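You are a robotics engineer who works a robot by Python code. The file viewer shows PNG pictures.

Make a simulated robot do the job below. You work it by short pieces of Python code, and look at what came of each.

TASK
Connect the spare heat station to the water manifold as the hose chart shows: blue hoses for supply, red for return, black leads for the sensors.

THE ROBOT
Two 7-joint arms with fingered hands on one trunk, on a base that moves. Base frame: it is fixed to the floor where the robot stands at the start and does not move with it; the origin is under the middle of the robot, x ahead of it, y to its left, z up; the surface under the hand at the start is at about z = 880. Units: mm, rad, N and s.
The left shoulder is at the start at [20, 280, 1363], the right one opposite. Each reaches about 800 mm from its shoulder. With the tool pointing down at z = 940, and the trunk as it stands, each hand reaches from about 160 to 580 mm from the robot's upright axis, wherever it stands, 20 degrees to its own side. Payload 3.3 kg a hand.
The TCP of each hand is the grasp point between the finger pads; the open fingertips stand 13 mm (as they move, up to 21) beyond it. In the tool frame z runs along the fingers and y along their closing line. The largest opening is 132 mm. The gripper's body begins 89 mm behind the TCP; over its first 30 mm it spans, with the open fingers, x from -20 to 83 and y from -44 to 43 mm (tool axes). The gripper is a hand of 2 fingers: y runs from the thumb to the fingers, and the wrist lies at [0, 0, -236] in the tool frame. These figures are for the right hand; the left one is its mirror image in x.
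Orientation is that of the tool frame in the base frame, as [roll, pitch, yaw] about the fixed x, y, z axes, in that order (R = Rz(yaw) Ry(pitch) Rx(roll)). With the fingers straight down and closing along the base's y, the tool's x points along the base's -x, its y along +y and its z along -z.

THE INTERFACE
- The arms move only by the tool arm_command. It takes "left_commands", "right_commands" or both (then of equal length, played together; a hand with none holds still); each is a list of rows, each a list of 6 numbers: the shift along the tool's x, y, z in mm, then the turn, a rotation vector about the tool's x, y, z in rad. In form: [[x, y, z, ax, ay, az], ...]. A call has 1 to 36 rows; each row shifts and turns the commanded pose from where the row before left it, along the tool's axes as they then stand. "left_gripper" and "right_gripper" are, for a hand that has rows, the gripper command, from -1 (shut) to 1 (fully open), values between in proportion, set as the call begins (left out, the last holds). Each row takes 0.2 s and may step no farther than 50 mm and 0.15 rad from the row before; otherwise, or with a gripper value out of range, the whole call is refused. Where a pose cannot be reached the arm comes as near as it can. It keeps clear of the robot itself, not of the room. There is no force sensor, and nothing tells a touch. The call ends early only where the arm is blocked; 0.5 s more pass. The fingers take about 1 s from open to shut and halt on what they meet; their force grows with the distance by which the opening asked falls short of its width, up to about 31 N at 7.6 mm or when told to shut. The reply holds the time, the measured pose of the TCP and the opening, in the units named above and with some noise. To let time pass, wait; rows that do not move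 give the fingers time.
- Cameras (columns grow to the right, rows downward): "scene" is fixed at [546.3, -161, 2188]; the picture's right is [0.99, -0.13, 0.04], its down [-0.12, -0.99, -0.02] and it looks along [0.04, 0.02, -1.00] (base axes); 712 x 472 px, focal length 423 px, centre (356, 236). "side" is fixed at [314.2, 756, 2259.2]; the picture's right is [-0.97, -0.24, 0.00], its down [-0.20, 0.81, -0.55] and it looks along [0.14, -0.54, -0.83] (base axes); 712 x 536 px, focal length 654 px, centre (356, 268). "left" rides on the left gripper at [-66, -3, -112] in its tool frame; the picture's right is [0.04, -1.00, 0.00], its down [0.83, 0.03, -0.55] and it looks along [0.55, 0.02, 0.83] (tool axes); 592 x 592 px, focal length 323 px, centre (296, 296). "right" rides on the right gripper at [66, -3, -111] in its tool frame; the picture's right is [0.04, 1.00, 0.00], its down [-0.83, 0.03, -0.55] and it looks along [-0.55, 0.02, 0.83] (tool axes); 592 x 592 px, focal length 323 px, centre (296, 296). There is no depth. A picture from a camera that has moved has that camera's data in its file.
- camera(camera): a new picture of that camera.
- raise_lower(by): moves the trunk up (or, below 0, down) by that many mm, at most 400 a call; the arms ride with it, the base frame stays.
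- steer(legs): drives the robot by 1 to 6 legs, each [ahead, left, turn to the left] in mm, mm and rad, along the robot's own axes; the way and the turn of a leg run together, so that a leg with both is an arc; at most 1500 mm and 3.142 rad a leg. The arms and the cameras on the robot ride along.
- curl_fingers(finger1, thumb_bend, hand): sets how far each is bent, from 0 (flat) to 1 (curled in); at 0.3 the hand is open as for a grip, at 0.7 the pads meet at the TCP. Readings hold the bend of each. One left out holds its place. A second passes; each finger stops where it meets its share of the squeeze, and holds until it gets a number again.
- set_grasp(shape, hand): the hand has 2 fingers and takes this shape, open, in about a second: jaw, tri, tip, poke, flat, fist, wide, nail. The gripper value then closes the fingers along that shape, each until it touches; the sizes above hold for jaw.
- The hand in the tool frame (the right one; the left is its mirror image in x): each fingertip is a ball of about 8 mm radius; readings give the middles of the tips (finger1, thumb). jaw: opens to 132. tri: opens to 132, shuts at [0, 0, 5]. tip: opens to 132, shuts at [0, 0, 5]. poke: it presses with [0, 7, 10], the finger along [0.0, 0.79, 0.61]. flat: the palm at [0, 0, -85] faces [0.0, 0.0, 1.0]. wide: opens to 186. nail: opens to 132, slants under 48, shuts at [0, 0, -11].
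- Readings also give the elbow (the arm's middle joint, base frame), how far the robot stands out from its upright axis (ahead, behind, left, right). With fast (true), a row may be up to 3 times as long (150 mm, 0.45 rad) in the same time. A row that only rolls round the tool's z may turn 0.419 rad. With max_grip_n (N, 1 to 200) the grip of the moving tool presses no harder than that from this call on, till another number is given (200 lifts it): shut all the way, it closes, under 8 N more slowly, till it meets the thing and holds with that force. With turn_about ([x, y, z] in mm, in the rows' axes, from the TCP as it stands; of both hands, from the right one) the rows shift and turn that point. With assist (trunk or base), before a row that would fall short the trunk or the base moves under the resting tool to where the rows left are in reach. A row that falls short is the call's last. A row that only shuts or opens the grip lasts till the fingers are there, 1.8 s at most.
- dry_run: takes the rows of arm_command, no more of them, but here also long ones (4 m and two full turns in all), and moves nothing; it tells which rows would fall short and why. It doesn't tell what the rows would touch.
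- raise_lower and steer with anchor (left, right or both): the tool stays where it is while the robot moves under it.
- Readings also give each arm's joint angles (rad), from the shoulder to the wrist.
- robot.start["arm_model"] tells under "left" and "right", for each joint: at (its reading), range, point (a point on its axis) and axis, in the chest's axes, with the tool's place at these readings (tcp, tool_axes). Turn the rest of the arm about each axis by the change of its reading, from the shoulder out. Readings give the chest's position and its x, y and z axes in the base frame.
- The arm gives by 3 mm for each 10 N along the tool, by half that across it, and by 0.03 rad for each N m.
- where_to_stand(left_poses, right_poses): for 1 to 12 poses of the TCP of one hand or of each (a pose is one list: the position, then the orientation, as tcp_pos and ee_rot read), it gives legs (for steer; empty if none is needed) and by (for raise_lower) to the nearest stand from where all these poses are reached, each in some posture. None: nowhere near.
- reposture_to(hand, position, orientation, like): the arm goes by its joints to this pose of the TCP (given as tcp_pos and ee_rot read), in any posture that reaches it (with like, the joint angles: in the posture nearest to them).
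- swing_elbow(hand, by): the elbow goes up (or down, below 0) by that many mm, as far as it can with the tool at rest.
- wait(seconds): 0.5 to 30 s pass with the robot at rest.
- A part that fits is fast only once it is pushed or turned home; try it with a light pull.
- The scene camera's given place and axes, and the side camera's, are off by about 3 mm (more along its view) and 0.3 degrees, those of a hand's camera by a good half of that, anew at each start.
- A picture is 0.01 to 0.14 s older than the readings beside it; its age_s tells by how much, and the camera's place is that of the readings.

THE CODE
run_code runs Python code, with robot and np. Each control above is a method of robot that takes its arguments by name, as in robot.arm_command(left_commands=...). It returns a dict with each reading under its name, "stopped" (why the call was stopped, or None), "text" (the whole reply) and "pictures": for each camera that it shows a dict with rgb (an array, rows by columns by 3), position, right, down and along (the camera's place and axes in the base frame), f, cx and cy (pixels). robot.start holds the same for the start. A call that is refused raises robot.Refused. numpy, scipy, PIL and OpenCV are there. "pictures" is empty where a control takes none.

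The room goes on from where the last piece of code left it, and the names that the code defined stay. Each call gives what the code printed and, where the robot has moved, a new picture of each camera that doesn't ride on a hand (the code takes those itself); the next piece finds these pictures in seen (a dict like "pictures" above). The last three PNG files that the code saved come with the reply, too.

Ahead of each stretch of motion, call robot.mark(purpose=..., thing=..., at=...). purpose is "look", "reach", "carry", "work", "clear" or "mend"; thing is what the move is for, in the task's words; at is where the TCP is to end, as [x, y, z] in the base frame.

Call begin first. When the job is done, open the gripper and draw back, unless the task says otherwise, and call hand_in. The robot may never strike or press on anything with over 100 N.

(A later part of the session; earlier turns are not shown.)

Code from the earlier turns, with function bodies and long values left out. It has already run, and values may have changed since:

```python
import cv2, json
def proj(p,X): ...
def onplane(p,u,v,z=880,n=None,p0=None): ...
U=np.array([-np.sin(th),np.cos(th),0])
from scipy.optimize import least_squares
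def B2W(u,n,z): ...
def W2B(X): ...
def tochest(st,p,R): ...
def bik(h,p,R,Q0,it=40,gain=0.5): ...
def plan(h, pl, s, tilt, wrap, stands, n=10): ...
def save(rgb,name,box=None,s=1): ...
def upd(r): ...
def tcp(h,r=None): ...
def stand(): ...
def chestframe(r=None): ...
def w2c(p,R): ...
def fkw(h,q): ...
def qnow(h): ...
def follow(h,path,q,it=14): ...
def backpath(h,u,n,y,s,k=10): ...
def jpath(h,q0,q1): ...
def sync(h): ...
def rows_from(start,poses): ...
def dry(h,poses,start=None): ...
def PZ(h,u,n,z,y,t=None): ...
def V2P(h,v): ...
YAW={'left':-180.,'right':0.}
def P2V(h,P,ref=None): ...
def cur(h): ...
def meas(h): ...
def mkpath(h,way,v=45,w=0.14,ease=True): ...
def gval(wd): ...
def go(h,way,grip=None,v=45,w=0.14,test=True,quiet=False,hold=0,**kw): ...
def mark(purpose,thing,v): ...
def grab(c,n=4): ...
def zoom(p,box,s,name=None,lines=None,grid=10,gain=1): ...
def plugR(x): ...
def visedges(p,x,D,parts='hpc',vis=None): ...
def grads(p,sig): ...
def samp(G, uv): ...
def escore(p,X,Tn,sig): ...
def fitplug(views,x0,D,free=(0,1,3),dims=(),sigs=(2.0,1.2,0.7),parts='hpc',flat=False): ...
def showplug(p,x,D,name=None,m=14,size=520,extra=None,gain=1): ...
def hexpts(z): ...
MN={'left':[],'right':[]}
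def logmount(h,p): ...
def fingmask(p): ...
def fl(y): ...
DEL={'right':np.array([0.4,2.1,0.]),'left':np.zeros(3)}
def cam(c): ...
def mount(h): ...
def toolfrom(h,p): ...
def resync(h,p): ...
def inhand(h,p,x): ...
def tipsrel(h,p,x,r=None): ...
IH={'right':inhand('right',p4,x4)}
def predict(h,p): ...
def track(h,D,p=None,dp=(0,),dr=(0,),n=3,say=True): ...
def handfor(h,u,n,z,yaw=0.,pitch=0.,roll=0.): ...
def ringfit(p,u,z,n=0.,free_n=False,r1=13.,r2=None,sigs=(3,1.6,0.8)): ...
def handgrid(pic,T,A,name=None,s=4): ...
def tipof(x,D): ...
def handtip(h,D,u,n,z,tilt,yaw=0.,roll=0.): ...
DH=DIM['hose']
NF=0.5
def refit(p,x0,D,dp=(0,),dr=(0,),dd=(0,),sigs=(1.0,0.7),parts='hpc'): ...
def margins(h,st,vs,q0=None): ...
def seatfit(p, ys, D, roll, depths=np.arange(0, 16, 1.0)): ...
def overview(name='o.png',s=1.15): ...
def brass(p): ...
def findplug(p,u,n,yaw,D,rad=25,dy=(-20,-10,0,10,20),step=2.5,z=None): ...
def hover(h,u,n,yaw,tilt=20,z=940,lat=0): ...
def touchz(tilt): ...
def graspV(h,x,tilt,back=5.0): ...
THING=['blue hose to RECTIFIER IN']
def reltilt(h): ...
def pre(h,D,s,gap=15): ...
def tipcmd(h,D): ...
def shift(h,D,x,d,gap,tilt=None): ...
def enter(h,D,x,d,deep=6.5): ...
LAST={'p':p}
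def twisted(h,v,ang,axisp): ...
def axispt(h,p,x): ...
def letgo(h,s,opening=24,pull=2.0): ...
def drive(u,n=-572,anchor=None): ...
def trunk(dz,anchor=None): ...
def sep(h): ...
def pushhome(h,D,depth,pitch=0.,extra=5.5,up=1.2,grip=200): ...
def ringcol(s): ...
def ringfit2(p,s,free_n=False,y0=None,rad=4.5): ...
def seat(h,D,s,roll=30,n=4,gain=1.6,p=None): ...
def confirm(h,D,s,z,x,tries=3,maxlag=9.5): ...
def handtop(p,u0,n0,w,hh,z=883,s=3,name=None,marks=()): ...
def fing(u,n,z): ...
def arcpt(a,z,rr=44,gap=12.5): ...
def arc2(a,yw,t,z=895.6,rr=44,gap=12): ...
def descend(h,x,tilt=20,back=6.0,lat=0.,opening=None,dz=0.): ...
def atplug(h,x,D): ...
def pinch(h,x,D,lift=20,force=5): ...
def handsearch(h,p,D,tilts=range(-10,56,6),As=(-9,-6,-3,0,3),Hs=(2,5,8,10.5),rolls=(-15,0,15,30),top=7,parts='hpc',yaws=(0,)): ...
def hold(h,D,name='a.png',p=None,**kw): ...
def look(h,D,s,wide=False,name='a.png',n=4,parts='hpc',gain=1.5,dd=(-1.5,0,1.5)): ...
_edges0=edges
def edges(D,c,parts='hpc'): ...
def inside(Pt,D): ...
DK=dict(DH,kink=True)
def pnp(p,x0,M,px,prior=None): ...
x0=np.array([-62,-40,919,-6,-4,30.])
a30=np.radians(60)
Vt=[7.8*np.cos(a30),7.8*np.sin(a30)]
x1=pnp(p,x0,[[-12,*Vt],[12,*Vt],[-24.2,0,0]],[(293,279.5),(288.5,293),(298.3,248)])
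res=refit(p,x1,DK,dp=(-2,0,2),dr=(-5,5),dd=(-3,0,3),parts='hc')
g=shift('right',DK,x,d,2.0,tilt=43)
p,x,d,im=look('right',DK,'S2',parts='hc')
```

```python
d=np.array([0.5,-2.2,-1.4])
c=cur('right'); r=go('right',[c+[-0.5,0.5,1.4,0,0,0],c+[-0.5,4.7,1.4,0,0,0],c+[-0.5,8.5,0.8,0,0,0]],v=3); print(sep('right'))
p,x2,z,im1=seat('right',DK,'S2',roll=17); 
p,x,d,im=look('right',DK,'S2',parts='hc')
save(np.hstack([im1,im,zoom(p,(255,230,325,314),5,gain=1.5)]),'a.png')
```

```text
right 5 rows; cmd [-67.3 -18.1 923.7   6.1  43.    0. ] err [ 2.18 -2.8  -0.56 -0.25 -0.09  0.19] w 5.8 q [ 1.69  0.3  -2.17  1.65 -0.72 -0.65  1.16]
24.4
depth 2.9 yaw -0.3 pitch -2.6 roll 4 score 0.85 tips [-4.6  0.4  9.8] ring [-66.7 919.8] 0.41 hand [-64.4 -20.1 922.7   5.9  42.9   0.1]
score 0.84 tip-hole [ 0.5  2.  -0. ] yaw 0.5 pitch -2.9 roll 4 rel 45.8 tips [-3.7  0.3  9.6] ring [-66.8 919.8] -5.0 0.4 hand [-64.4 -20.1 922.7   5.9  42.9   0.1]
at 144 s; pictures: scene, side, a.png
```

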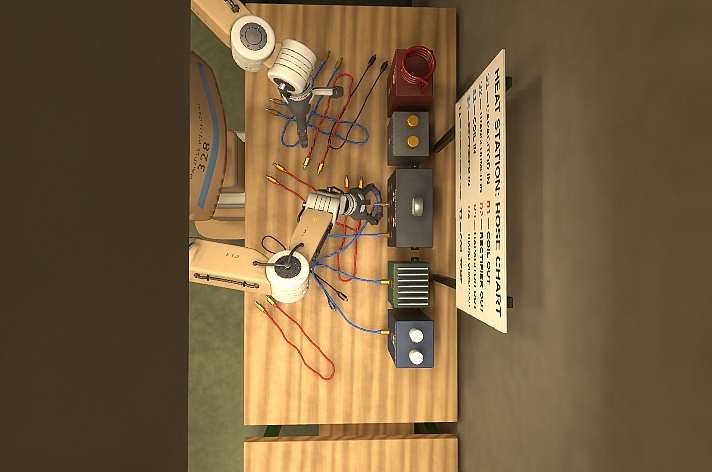

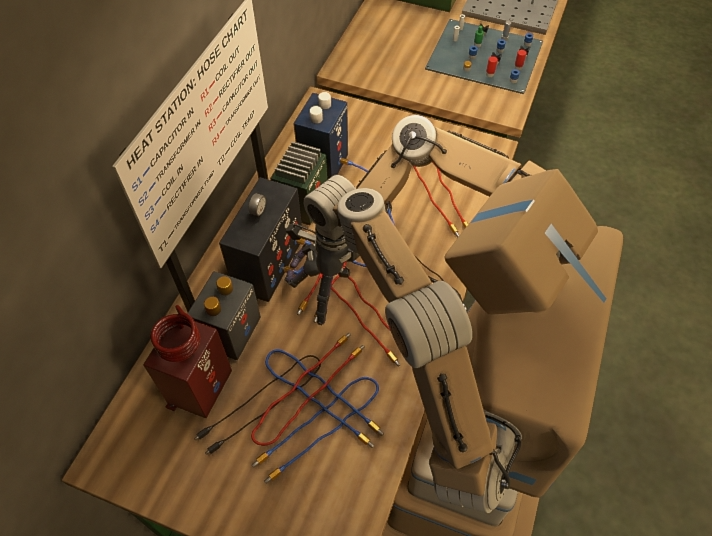

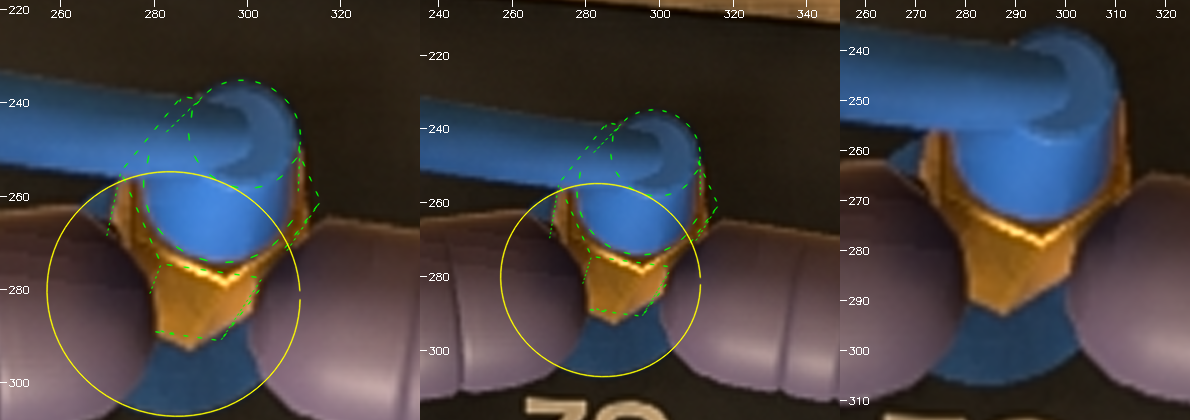

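```python
pA=p
c=cur('right'); r=go('right',[c+[0,2,-0.7,0,0,0],c+[0,7,-0.7,0,0,0]],v=3,grip=-1,max_grip_n=200,hold=1); print(sep('right'))
p,x2,z,im1=seat('right',DK,'S2',roll=24); 
save(np.hstack([im1,zoom(pA,(255,225,325,309),5,gain=1.5),zoom(p,(255,225,325,309),5,gain=1.5)]),'a.png')
```

```text
right 5 rows; cmd [-67.3 -11.1 923.    6.1  43.    0. ] err [ 0.29 -4.02 -1.36 -0.06 -0.26  0.28] w 5.2 q [ 1.69  0.3  -2.17  1.63 -0.7  -0.63  1.14]
24.299999999999997
depth 11.3 yaw 0.6 pitch -0.2 roll 21 score 0.81 tips [-8.2  0.  11. ] ring [-67.7 920.5] 0.43 hand [-66.1 -15.3 923.1   5.9  42.9   0.2]
at 145 s; pictures: scene, side, a.png
```

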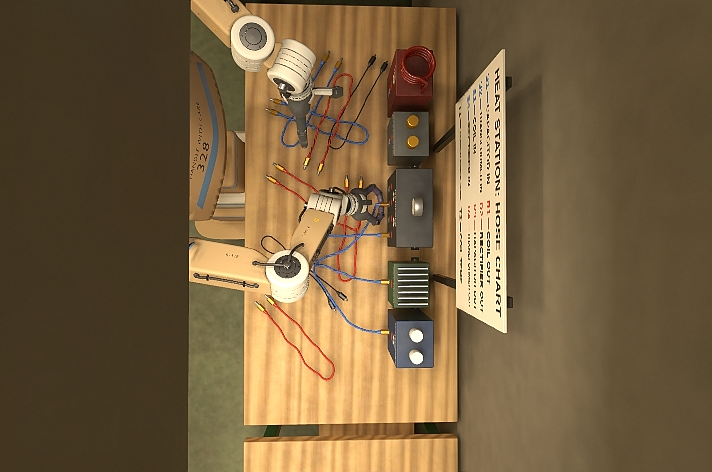

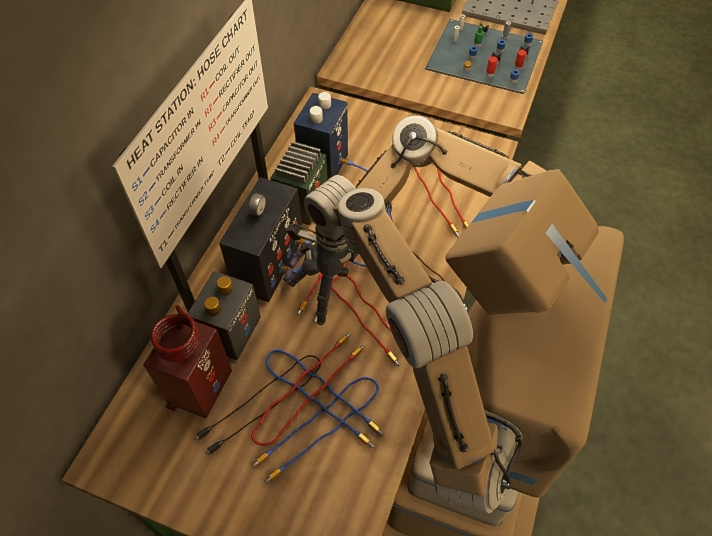

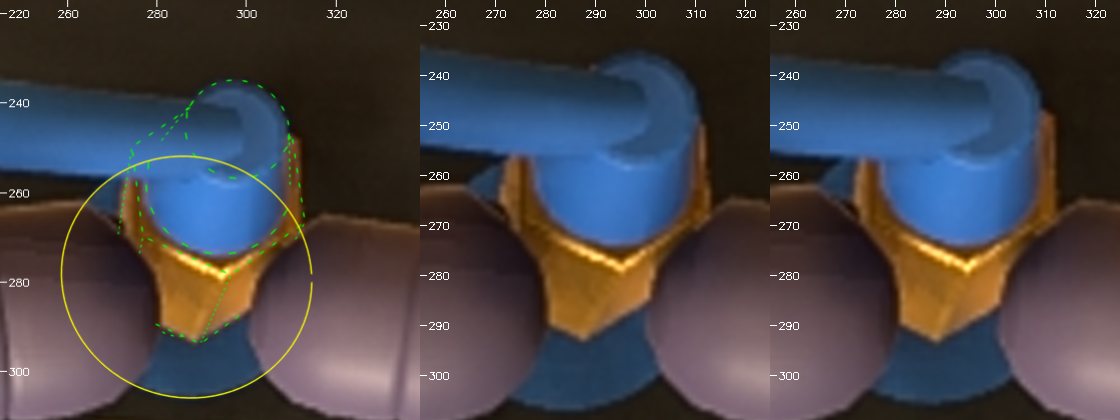

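```python
ims=[]
for st in(6.5,2.5):
    m0=meas('right'); r=go('right',[cur('right')+[0,st,0,0,0,0]],v=3,hold=1)
    p,x2,z,im1=seat('right',DK,'S2',roll=24); print('moved',(meas('right')-m0)[1].round(1)); ims.append(zoom(p,(255,225,325,309),5,gain=1.5))
save(np.hstack(ims+[im1]),'a.png')
```

```text
right 5 rows; cmd [-67.3  -4.6 923.    6.1  43.    0. ] err [ 1.31 -5.6  -0.66 -0.03 -0.37  0.19] w 5.4 q [ 1.68  0.29 -2.17  1.6  -0.7  -0.61  1.12]
depth 15.0 yaw 0.1 pitch -0.3 roll 21 score 0.83 tips [-6.8  0.1 10.6] ring [-64.8 920.8] 0.37 hand [-62.9 -10.1 923.    5.9  42.6   0.1]
moved 4.9
right 2 rows; cmd [-67.3  -2.1 923.    6.1  43.    0. ] err [ 1.24 -7.09 -1.26 -0.03 -0.54  0.19] w 5.6 q [ 1.68  0.29 -2.17  1.58 -0.69 -0.6   1.11]
depth 15.3 yaw -0.8 pitch 1.1 roll 22 score 0.84 tips [-5.1 -0.2  9.6] ring [-67.4 920.8] 0.43 hand [-65.5  -8.7 922.3   5.9  42.6   0.1]
moved 1.0
at 147 s; pictures: scene, side, a.png
```

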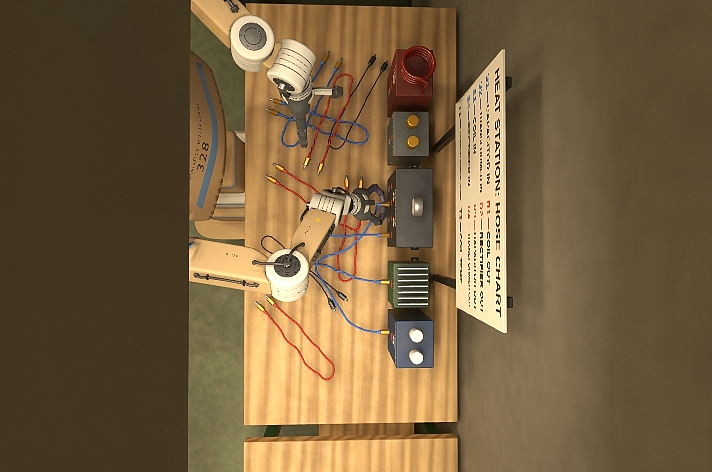

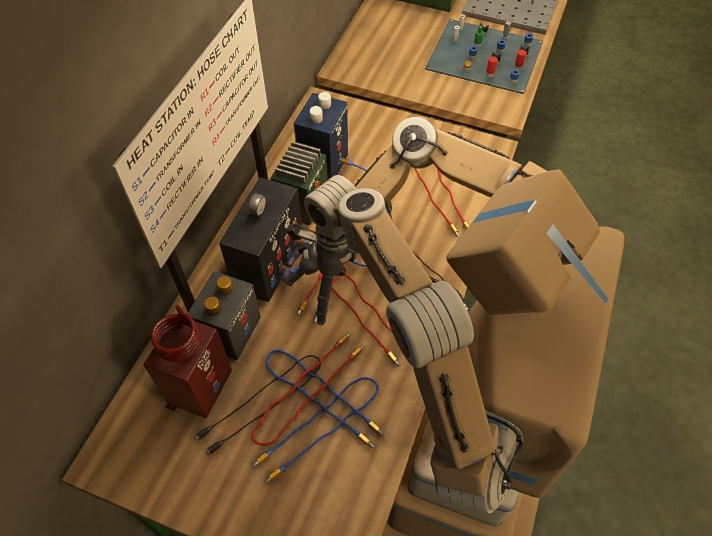

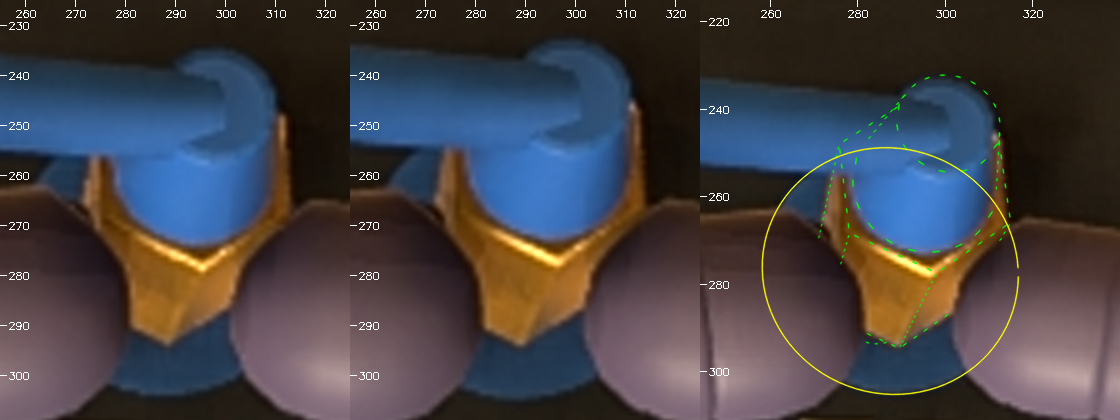

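```python
c=letgo('right','S2')
r=go('right',[c+[0,-8,22,0,-3,0],(-85,-60,985,3,20,0)],v=30)
p,x2,z,im1=seat('right',DK,'S2',roll=22)
save(np.hstack([cv2.resize(im1,(640,640)),cv2.resize(p['rgb'],(640,640))]),'a.png')
```

```text
pull: hand moved [ 1.2 -1.   0.8] lag 1.5
right 5 rows; cmd [-85. -60. 985.   3.  20.   0.] err [ 1.74  0.5   0.   -0.13  0.05 -0.02] w 24.4 q [ 1.9   0.29 -2.04  1.55 -1.08 -0.03  1.23]
depth 12.9 yaw -0.4 pitch -2.4 roll 21 score 1.04 tips [-53.4 -16.3  71.4] ring [-66.3 921.3] 0.41 hand [-81.4 -59.3 985.1   2.9  20.1  -0.1]
at 150 s; pictures: scene, side, a.png
```

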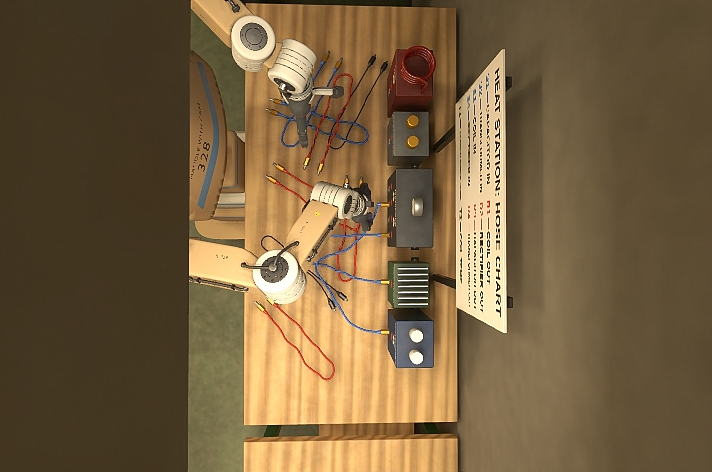

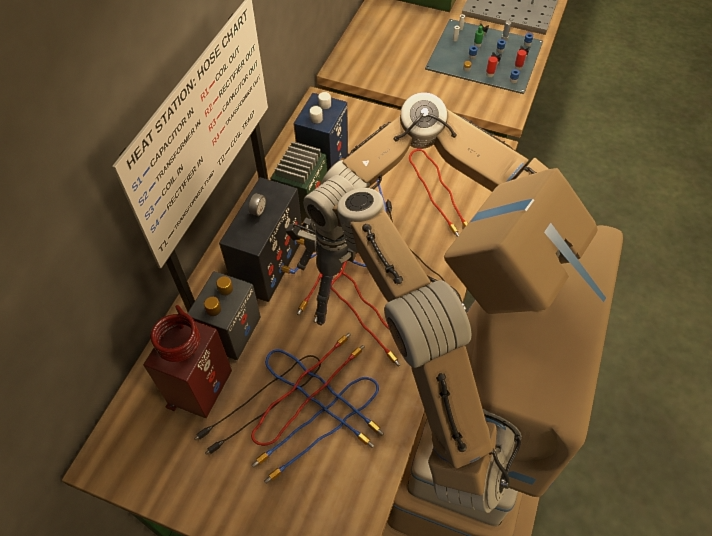

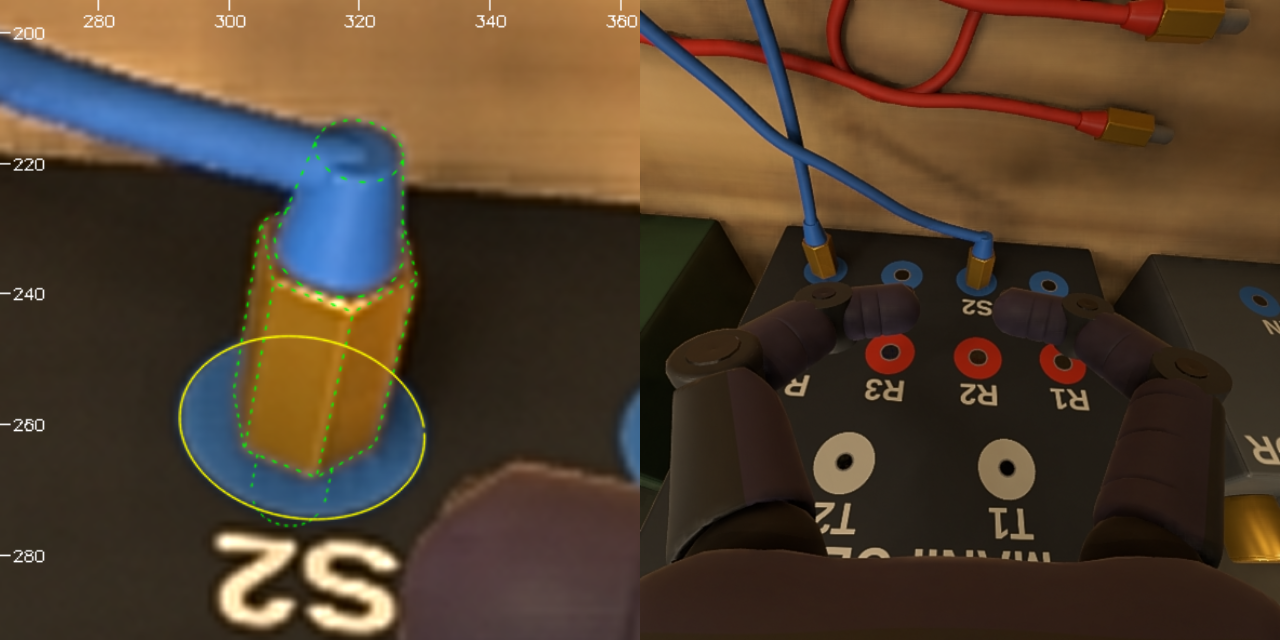

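```python
print(W2B(onplane(p,148,146,n=U,p0=B2W(-158.5,0,0))).round(1))
for uv in[(318,219),(280,210),(240,193),(200,172),(148,146),(100,103),(50,60),(5,20)]:
    print(uv,[W2B(onplane(p,*uv,z)).round(0).tolist() for z in(920,905,890)])
overview();
```

```text
[-158.5  -64.2  910.7]
(318, 219) [[-67.0, -34.0, 920.0], [-64.0, -21.0, 905.0], [-62.0, -9.0, 890.0]]
(280, 210) [[-89.0, -38.0, 920.0], [-89.0, -26.0, 905.0], [-89.0, -14.0, 890.0]]
(240, 193) [[-112.0, -47.0, 920.0], [-114.0, -36.0, 905.0], [-116.0, -25.0, 890.0]]
(200, 172) [[-131.0, -58.0, 920.0], [-136.0, -48.0, 905.0], [-140.0, -38.0, 890.0]]
(148, 146) [[-154.0, -70.0, 920.0], [-161.0, -61.0, 905.0], [-168.0, -52.0, 890.0]]
(100, 103) [[-170.0, -88.0, 920.0], [-178.0, -81.0, 905.0], [-186.0, -73.0, 890.0]]
(50, 60) [[-183.0, -102.0, 920.0], [-193.0, -97.0, 905.0], [-202.0, -91.0, 890.0]]
(5, 20) [[-193.0, -114.0, 920.0], [-204.0, -109.0, 905.0], [-214.0, -105.0, 890.0]]
at 150 s; pictures: o.png
```

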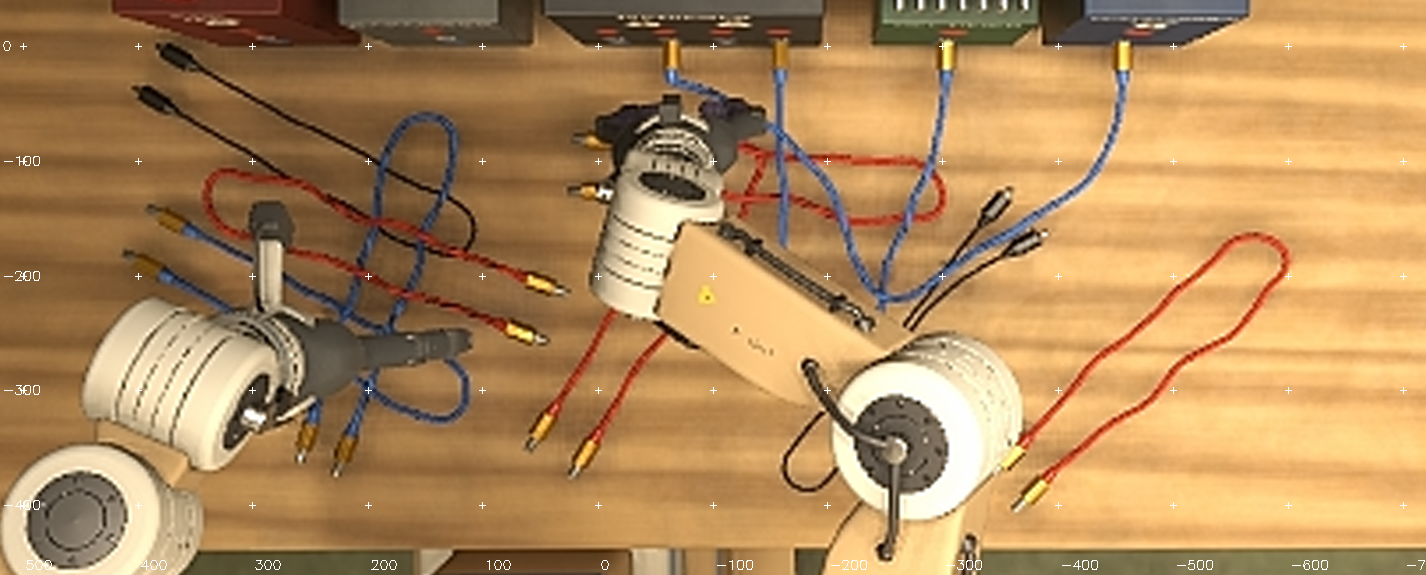

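```python
resync('right',p)
mark('work','blue hose from S2, drawn clear of S3',(-148,-120,908))
r=go('right',[(-140,-40,975,0,20),(-158,-24,950,0,20)],grip=gval(76),v=30,hold=1)
r=go('right',[(-158,-23,914,0,20),(-158,-32,912,0,20),(-152,-80,910,0,20),(-146,-118,908,0,20)],v=16)
mark('clear','blue hose from S2',(-330,-260,1090))
r=go('right',[(-146,-108,935,0,20),(-170,-120,985,0,20)],v=30)
p=grab('right'); 
r=go('right',[(-280,-250,1080,0,20)],grip=gval(26))
save(p['rgb'],'a.png',s=1.2); overview();
```

```text
right 6 rows; cmd [-158.  -24.  950.    0.   20.    0.] err [-1.   -0.59  0.1   0.35 -0.23  0.14] w 76.1 q [ 1.81  0.41 -2.1   1.39 -0.98 -0.01  1.  ]
right 11 rows; cmd [-146. -118.  908.    0.   20.    0.] err [-3.15 -0.75 -0.8   0.35 -0.12  0.14] w 76.1 q [ 1.76  0.52 -2.14  1.85 -0.97 -0.31  1.28]
right 5 rows; cmd [-170. -120.  985.    0.   20.    0.] err [-0.88  0.75  1.9   0.35 -0.23  0.14] w 76.1 q [ 1.97  0.63 -2.05  1.96 -1.13 -0.14  1.29]
right 6 rows; cmd [-280. -250. 1080.    0.   20.    0.] err [-0.8   0.93 -1.9   0.04 -0.18 -0.09] w 23.8 q [ 2.54  1.19 -2.09  2.5  -1.44  0.17  1.28]
at 157 s; pictures: scene, side, a.png, o.png
```

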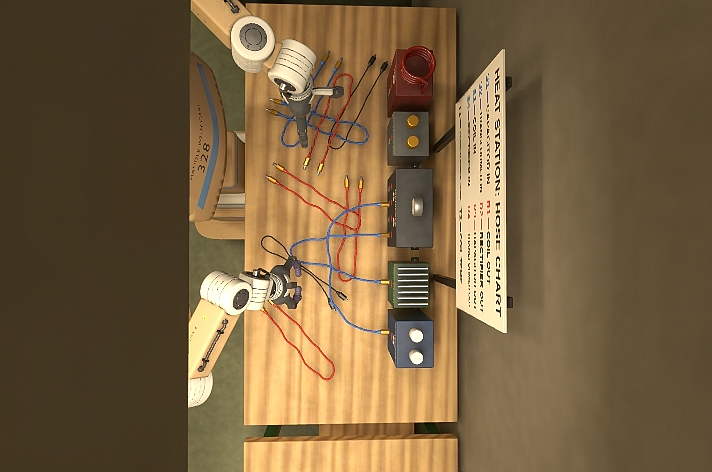

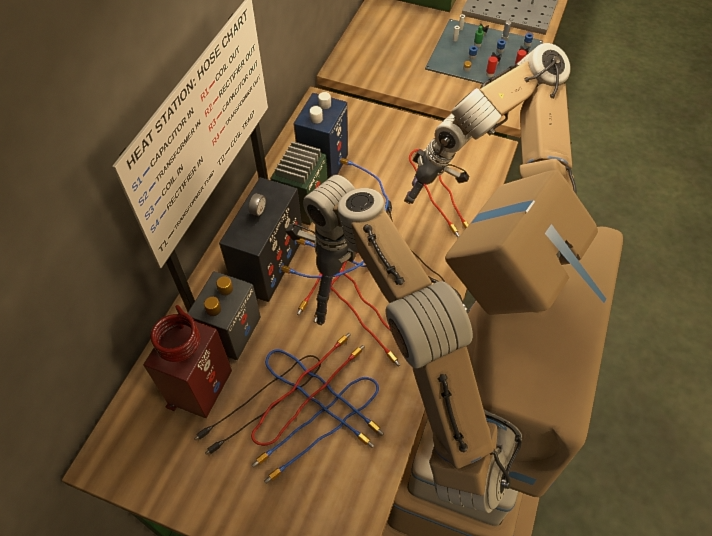

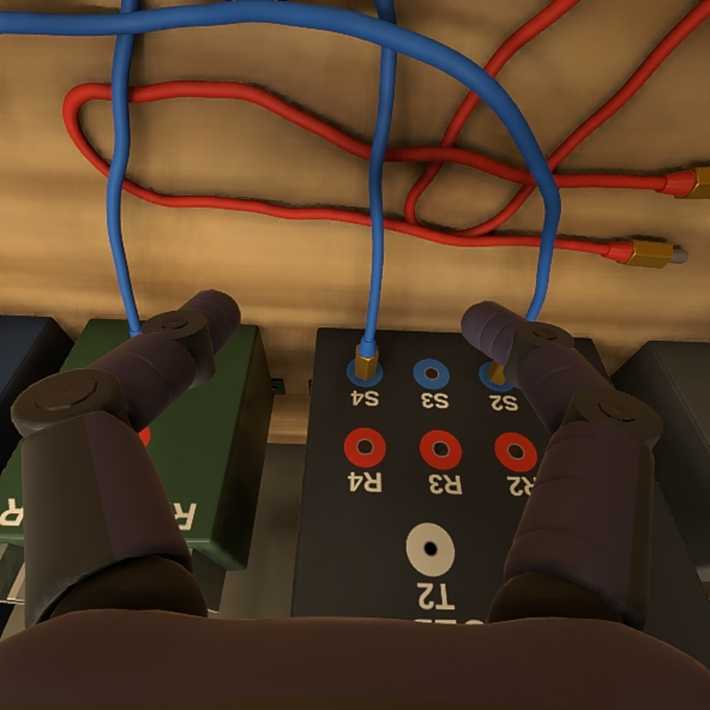

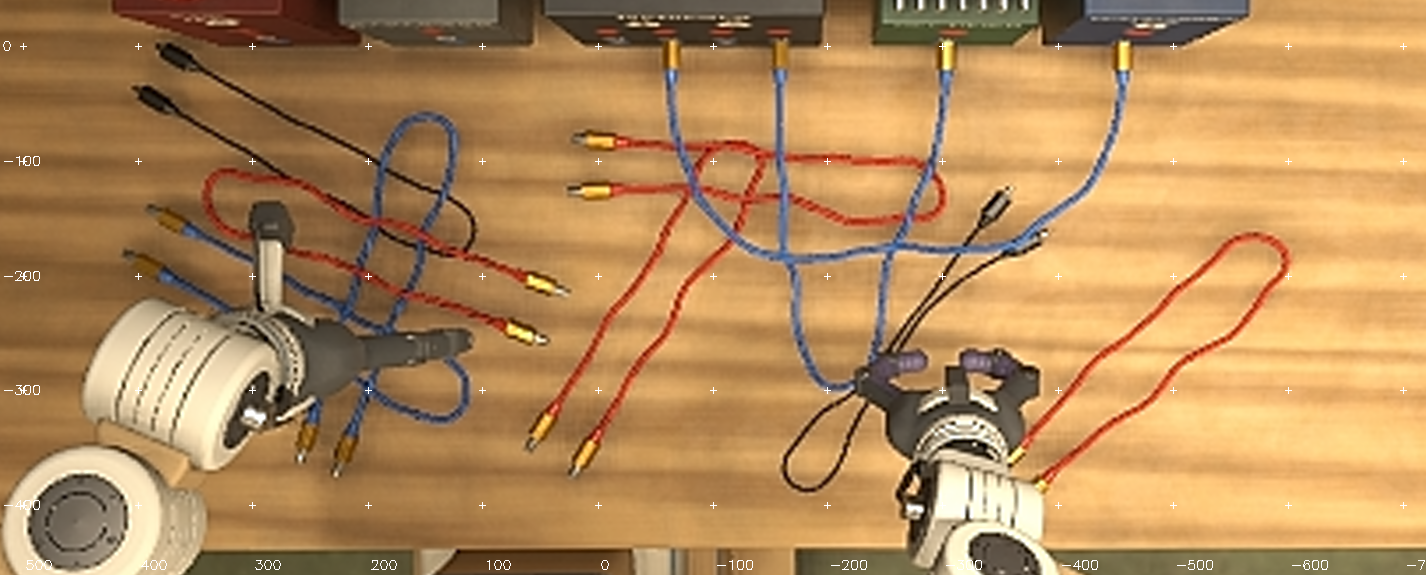

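```python
def scan(h,v,bs,dzs,seeds,n=-572):
    sts=[(b,n,dz,0) for dz in dzs for b in bs]; pr=[tochest(st,*V2P(h,v)) for st in sts]; pp=np.array([a for a,b in pr]); RR=np.array([b for a,b in pr]); best=np.full(len(sts),-9.); bq=np.zeros((len(sts),7))
    for s in seeds:
        Q,m,j,_=bik(h,pp,RR,np.tile(s,(len(sts),1)),it=50); m=np.where(m>0,np.minimum(m,Q[:,3]-0.3),-1); k=m>best; best[k]=m[k]; bq[k]=Q[k]
    print('   b ',' '.join('%5d'%b for b in bs))
    for i,dz in enumerate(dzs): print('%4d '%dz,' '.join('%5.2f'%m for m in best[i*len(bs):(i+1)*len(bs)]))
    return bq.reshape(len(dzs),len(bs),7)
bs=[-260,-200,-140,-80,-20,40]; dzs=[-100,-40,20,80]
for t in(10,18):
    print('tilt',t); bq=scan('left',(250,-339,880,-198,t),bs,dzs,[[1.7,0.2,-2.2,1.9,-1.2,0.8,-1.9],[1.5,0.6,-2.2,1.7,-1.2,0.4,-2.3]]); print(bq[2,2].round(2))
print(qnow('left'),meas('left').round(1))
pl=grab('left'); save(pl['rgb'],'a.png',s=1.3)
```

```text
tilt 10
   b   -260  -200  -140   -80   -20    40
-100   0.05  0.19  0.23  0.28  0.29  0.34
 -40   0.00  0.24  0.32  0.33  0.35  0.37
  20   0.00  0.18  0.37  0.41  0.39  0.39
  80   0.00  0.16  0.28  0.44  0.47  0.43
[ 1.25  0.94 -2.07  1.79 -1.02 -0.25 -2.63]
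tilt 18
   b   -260  -200  -140   -80   -20    40
-100   0.09  0.18  0.22  0.27  0.33  0.37
 -40   0.08  0.28  0.28  0.31  0.34  0.36
  20   0.01  0.22  0.38  0.36  0.36  0.37
  80   0.00  0.18  0.31  0.45  0.42  0.39
[ 1.31  0.79 -2.15  1.64 -1.09 -0.08 -2.6 ]
[ 2.8   -0.223 -2.382  1.384 -0.38   1.333 -1.161] [ 115.9 -226.4 1240.4 -179.4    0.1   -0.1]
at 157 s; pictures: a.png
```

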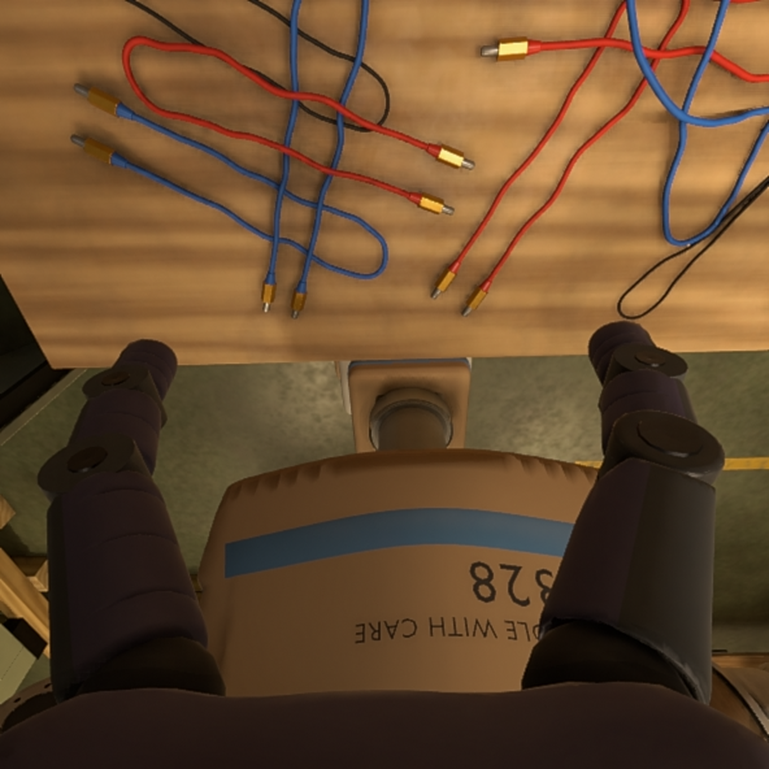

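```python
sync('left'); YAW['left']=-180.
h='left'
print(dry(h,[V2P(h,v) for v in[(200,-290,1080,-190,10),(275,-335,945,-198,18),(275,-335,895,-198,18),(250,-339,878,-198,18),(255,-330,930,-190,18),(300,-230,990,-100,18),(285,-120,960,-20,17),(273,-45,915,0,15),(273,-3,915,0,16)]]))
T,A=tcp('left'); ML=np.r_[-66,-3,-112,A.T@pl['right'],A.T@pl['down'],A.T@pl['along']]; print(ML.round(3),A.T@(pl['position']-T))
MN['left']=[ML]
mark('reach','blue hose for COIL IN',(278,-332,945))
r=upd(robot.set_grasp(shape='nail',hand='left'))
r=go(h,[(200,-290,1080,-190,10),(278,-332,945,-198,18)],grip=gval(76))
p=grab('left'); T,A=toolfrom('left',p); print(r['left_fingertips'],A.T@(p['position']-tcp('left')[0]))
pr_=grab('right'); Tr,Ar=toolfrom('right',pr_)
tl=[((T+A@np.array(t))[None],(255,255,0)) for t in r['left_fingertips']]
tr=[((Tr+Ar@np.array(t))[None],(255,255,0)) for t in r['right_fingertips']]
save(np.vstack([zoom(p,(140,230,450,310),5,lines=tl,grid=20,gain=1.6),zoom(pr_,(140,240,450,320),5,lines=tr,grid=20,gain=1.6)]),'b.png')
save(p['rgb'],'a.png',s=1.2)
```

```text
every row is in reach
[ -66.      -3.    -112.       0.041   -0.999   -0.001    0.832    0.035   -0.554    0.554    0.022    0.832] [ -66.67449787   -1.88586489 -112.5719985 ]
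left 10 rows; cmd [ 278. -332.  945. -198.   18.    0.] err [ 1.   -1.03  0.9  -0.06 -0.18 -0.09] w 76.6 q [ 2.02  0.23 -2.23  2.13 -0.93  0.41 -1.69]
[[0.1, 45.9, 4.7], [-0.5, -45.5, 5.1]] [ -65.51393683   -2.57324232 -111.9860371 ]
at 161 s; pictures: scene, side, b.png, a.png
```

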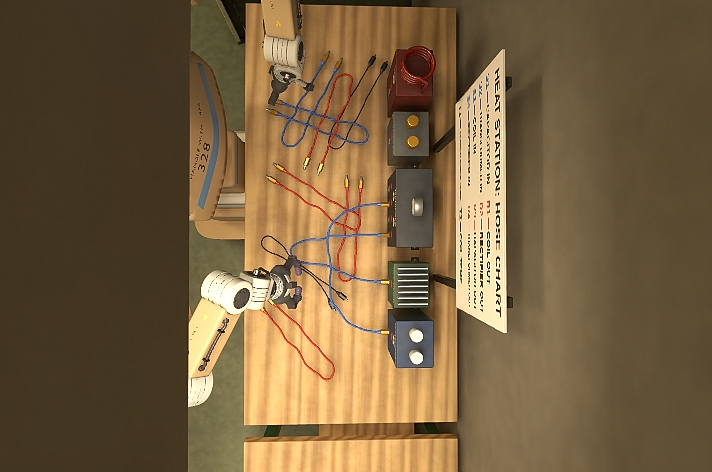

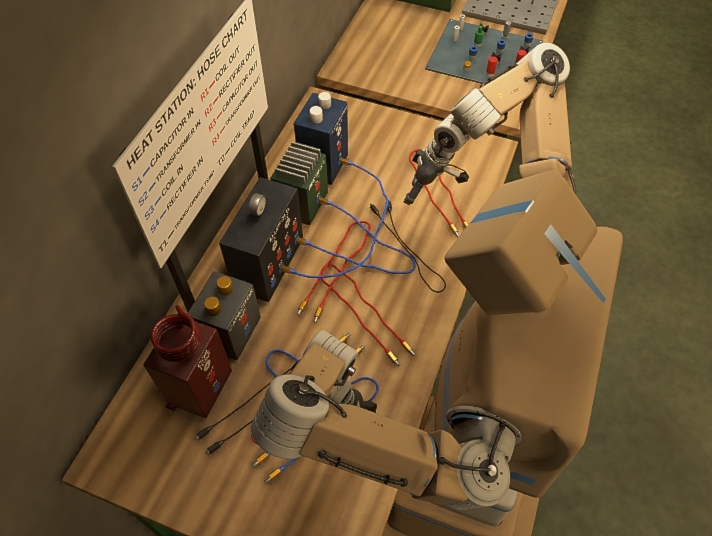

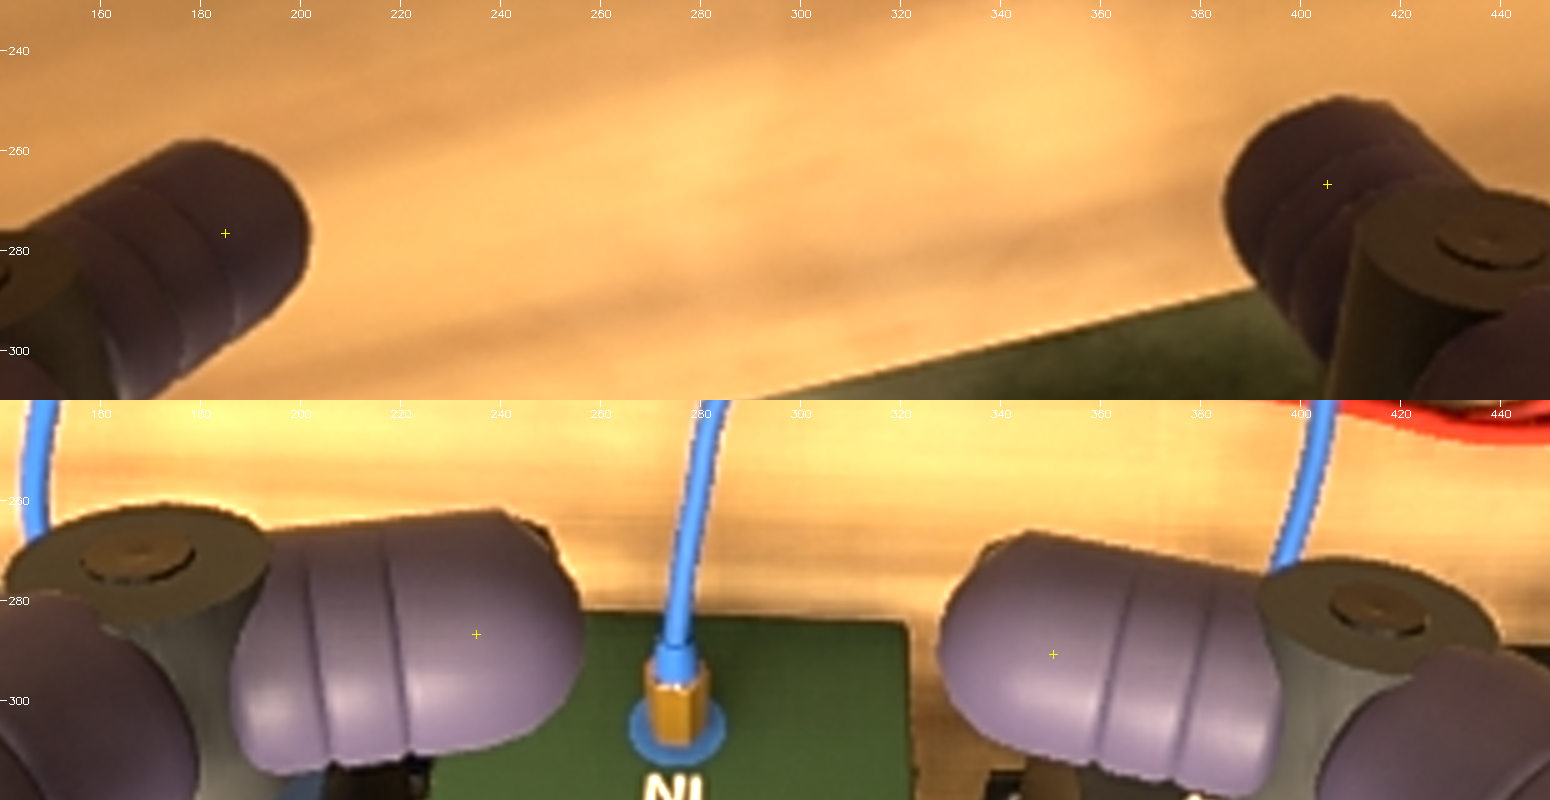

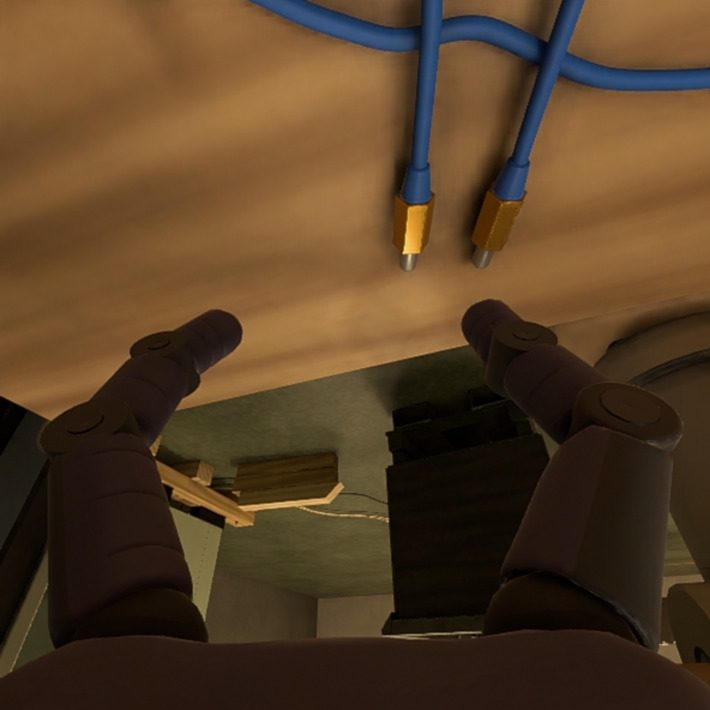

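```python
DEL['left']=np.array([0.65,-0.85,0]); ML[:3]+=DEL['left']@ML[3:].reshape(3,3); MN['left']=[ML]
p=grab('left'); resync('left',p)
xa,s=findplug(p,250,-339,-198,DH,rad=10,dy=(-10,0,10)); xb,sb=findplug(p,217,-350,-198,DH,rad=10,dy=(-10,0,10)); print(xa.round(1),round(s,2),xb.round(1),round(sb,2))
fw,lf=fl(xa[3]); print('twin',(xb-xa)[:2]@fw,(xb-xa)[:2]@lf)
def parting(h,xa,xb,tilt=18,want=60,run=True):
    fw,lf=fl(xa[3]); sp=(xb-xa)[:2]@lf; ax=(xb-xa)[:2]@fw; sg=np.sign(sp); t=np.radians(tilt)
    f0=xa[:2]+lf*sp/2+fw*(ax-3); zt=880+9.4*np.cos(t)+5*np.sin(t)+5.2*np.cos(t)+1.0
    def V(f,z): return [*(f-lf*sg*46.-fw*5.2*np.sin(t)),z,xa[3],tilt,0]
    f1=xa[:2]+lf*sg*(want-16)+fw*(ax-3)
    way=[V(f0,zt+22),V(f0,zt),V(f1,zt),V(f1-lf*sg*5,zt+14)]
    if run:
        mark('reach',THING[0],way[2]); go(h,way[:2],v=20,quiet=True); print('z',meas(h)[2].round(1),round(zt,1)); go(h,way[2:],v=12,quiet=True)
        g=graspV(h,xa,tilt,6.); g[2]+=30; go(h,[g],grip=gval(25),hold=2,v=20)
    return way
THING[0]='blue hose for COIL IN'
assert s>0.7 and sb>0.6
parting('left',xa,xb)
p=fingmask(grab('left')); resync('left',p)
x,s=findplug(p,*xa[:2],xa[3],DH,rad=6,dy=(-6,0,6)); print(x.round(1),s)
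save(p['rgb'],'a.png',(100,60,500,360),s=2)
```

```text
[ 253.2 -337.   886.8 -199.1    0.    -0.4] 0.94 [ 219.6 -348.1  886.8 -203.3    0.    -0.4] 0.87
twin -0.465039007111144 35.36387753283113
z 895.9 896.4
left 3 rows; cmd [ 251.9 -334.7  908.2 -199.1   18.     0. ] err [-0.76  0.24 -0.88 -0.02  0.22  0.14] w 31.4 q [ 1.83  0.16 -2.17  2.   -1.01  0.32 -1.72]
[ 252.4 -336.7  886.8 -198.2    0.    -1. ] 0.9061425757983879
at 164 s; pictures: scene, side, a.png
```

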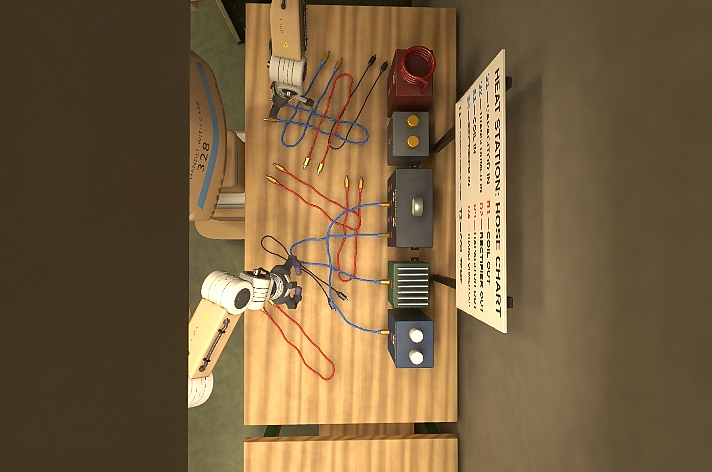

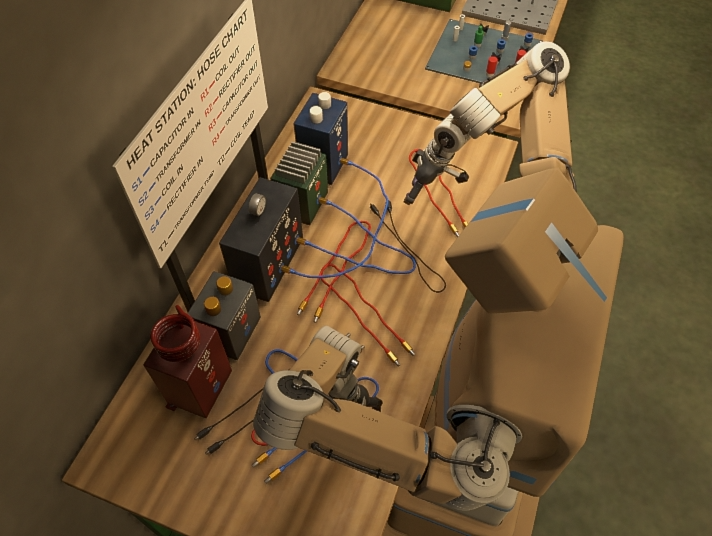

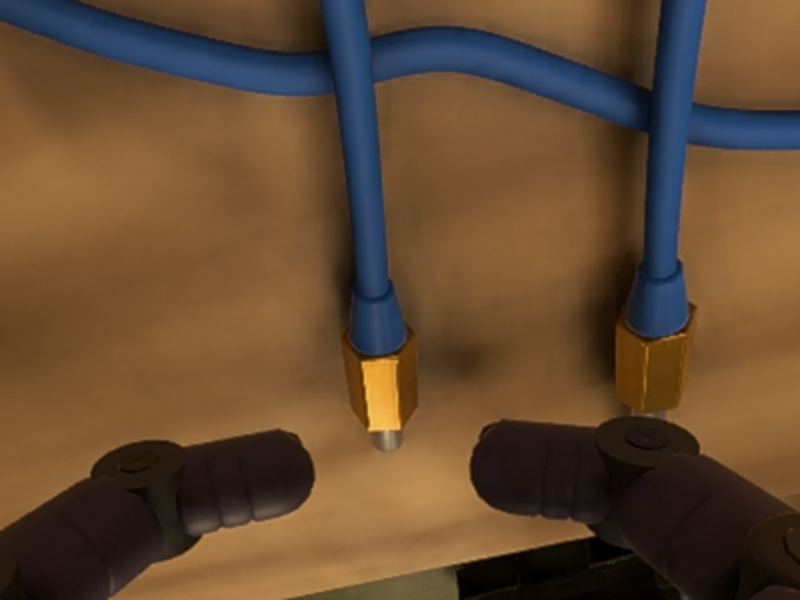

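```python
def fingmask(p):
    I=cv2.GaussianBlur(p['rgb'],(0,0),1.0)+2; R_,G_,B_=I[...,0],I[...,1],I[...,2]
    m=((B_>G_*0.93)&(R_>G_*1.02)&(R_<G_*1.9)&(B_<R_*1.25)).astype(np.uint8)
    m=cv2.morphologyEx(m,cv2.MORPH_OPEN,np.ones((7,7),np.uint8)); p['fing']=cv2.dilate(m,np.ones((3,3),np.uint8)); return p
def graspV(h,x,tilt,back=5.0):
    fw,lf=fl(x[3]); c=x[:2]+fw*(11*np.sin(np.radians(tilt))-back)+lf*(0.5 if h=='right' else 0.)
    return np.r_[c,touchz(tilt)-1.6,x[3],tilt,0]
r=descend('left',x,tilt=18,back=5.)
x1,t,im0=atplug('left',x,DH); assert abs(t[1])<4 and -9<t[0]<0
THING[0]='blue hose to COIL IN'
p,x,im=pinch('left',x1,DH,force=6)
save(np.hstack([im0,im,cv2.resize(p['fing'][200:380,200:380]*255,(420,420))[...,None].repeat(3,2)]),'a.png')
```

```text
left 2 rows; cmd [ 251.9 -335.2  877.8 -198.2   18.     0. ] err [-0.35 -1.22  0.62 -0.26 -0.07 -0.02] w 23.5 q [ 1.75  0.14 -2.21  1.96 -0.99  0.25 -1.73]
at plug [ 253.5 -337.4  886.8 -198.1    0.    -1. ] 0.87 tips [-5.2  0.4  2.9] (free [-7.2  0.4  4.4] ) z 878.4 [[-0.5, 20.6, -11.3], [-0.3, -20.9, -12.0]]
sep [29.9, 27.4] 27.4
held: plug [ 251.7 -335.2  906.5 -198.2    1.1  -13.6] score [1.02, 1.02, 1.02] rel tilt [16.7, 16.7, 16.6] rel yaw 0.3 tips [-3.2 -0.1  3.6]
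at 168 s; pictures: scene, side, a.png
```

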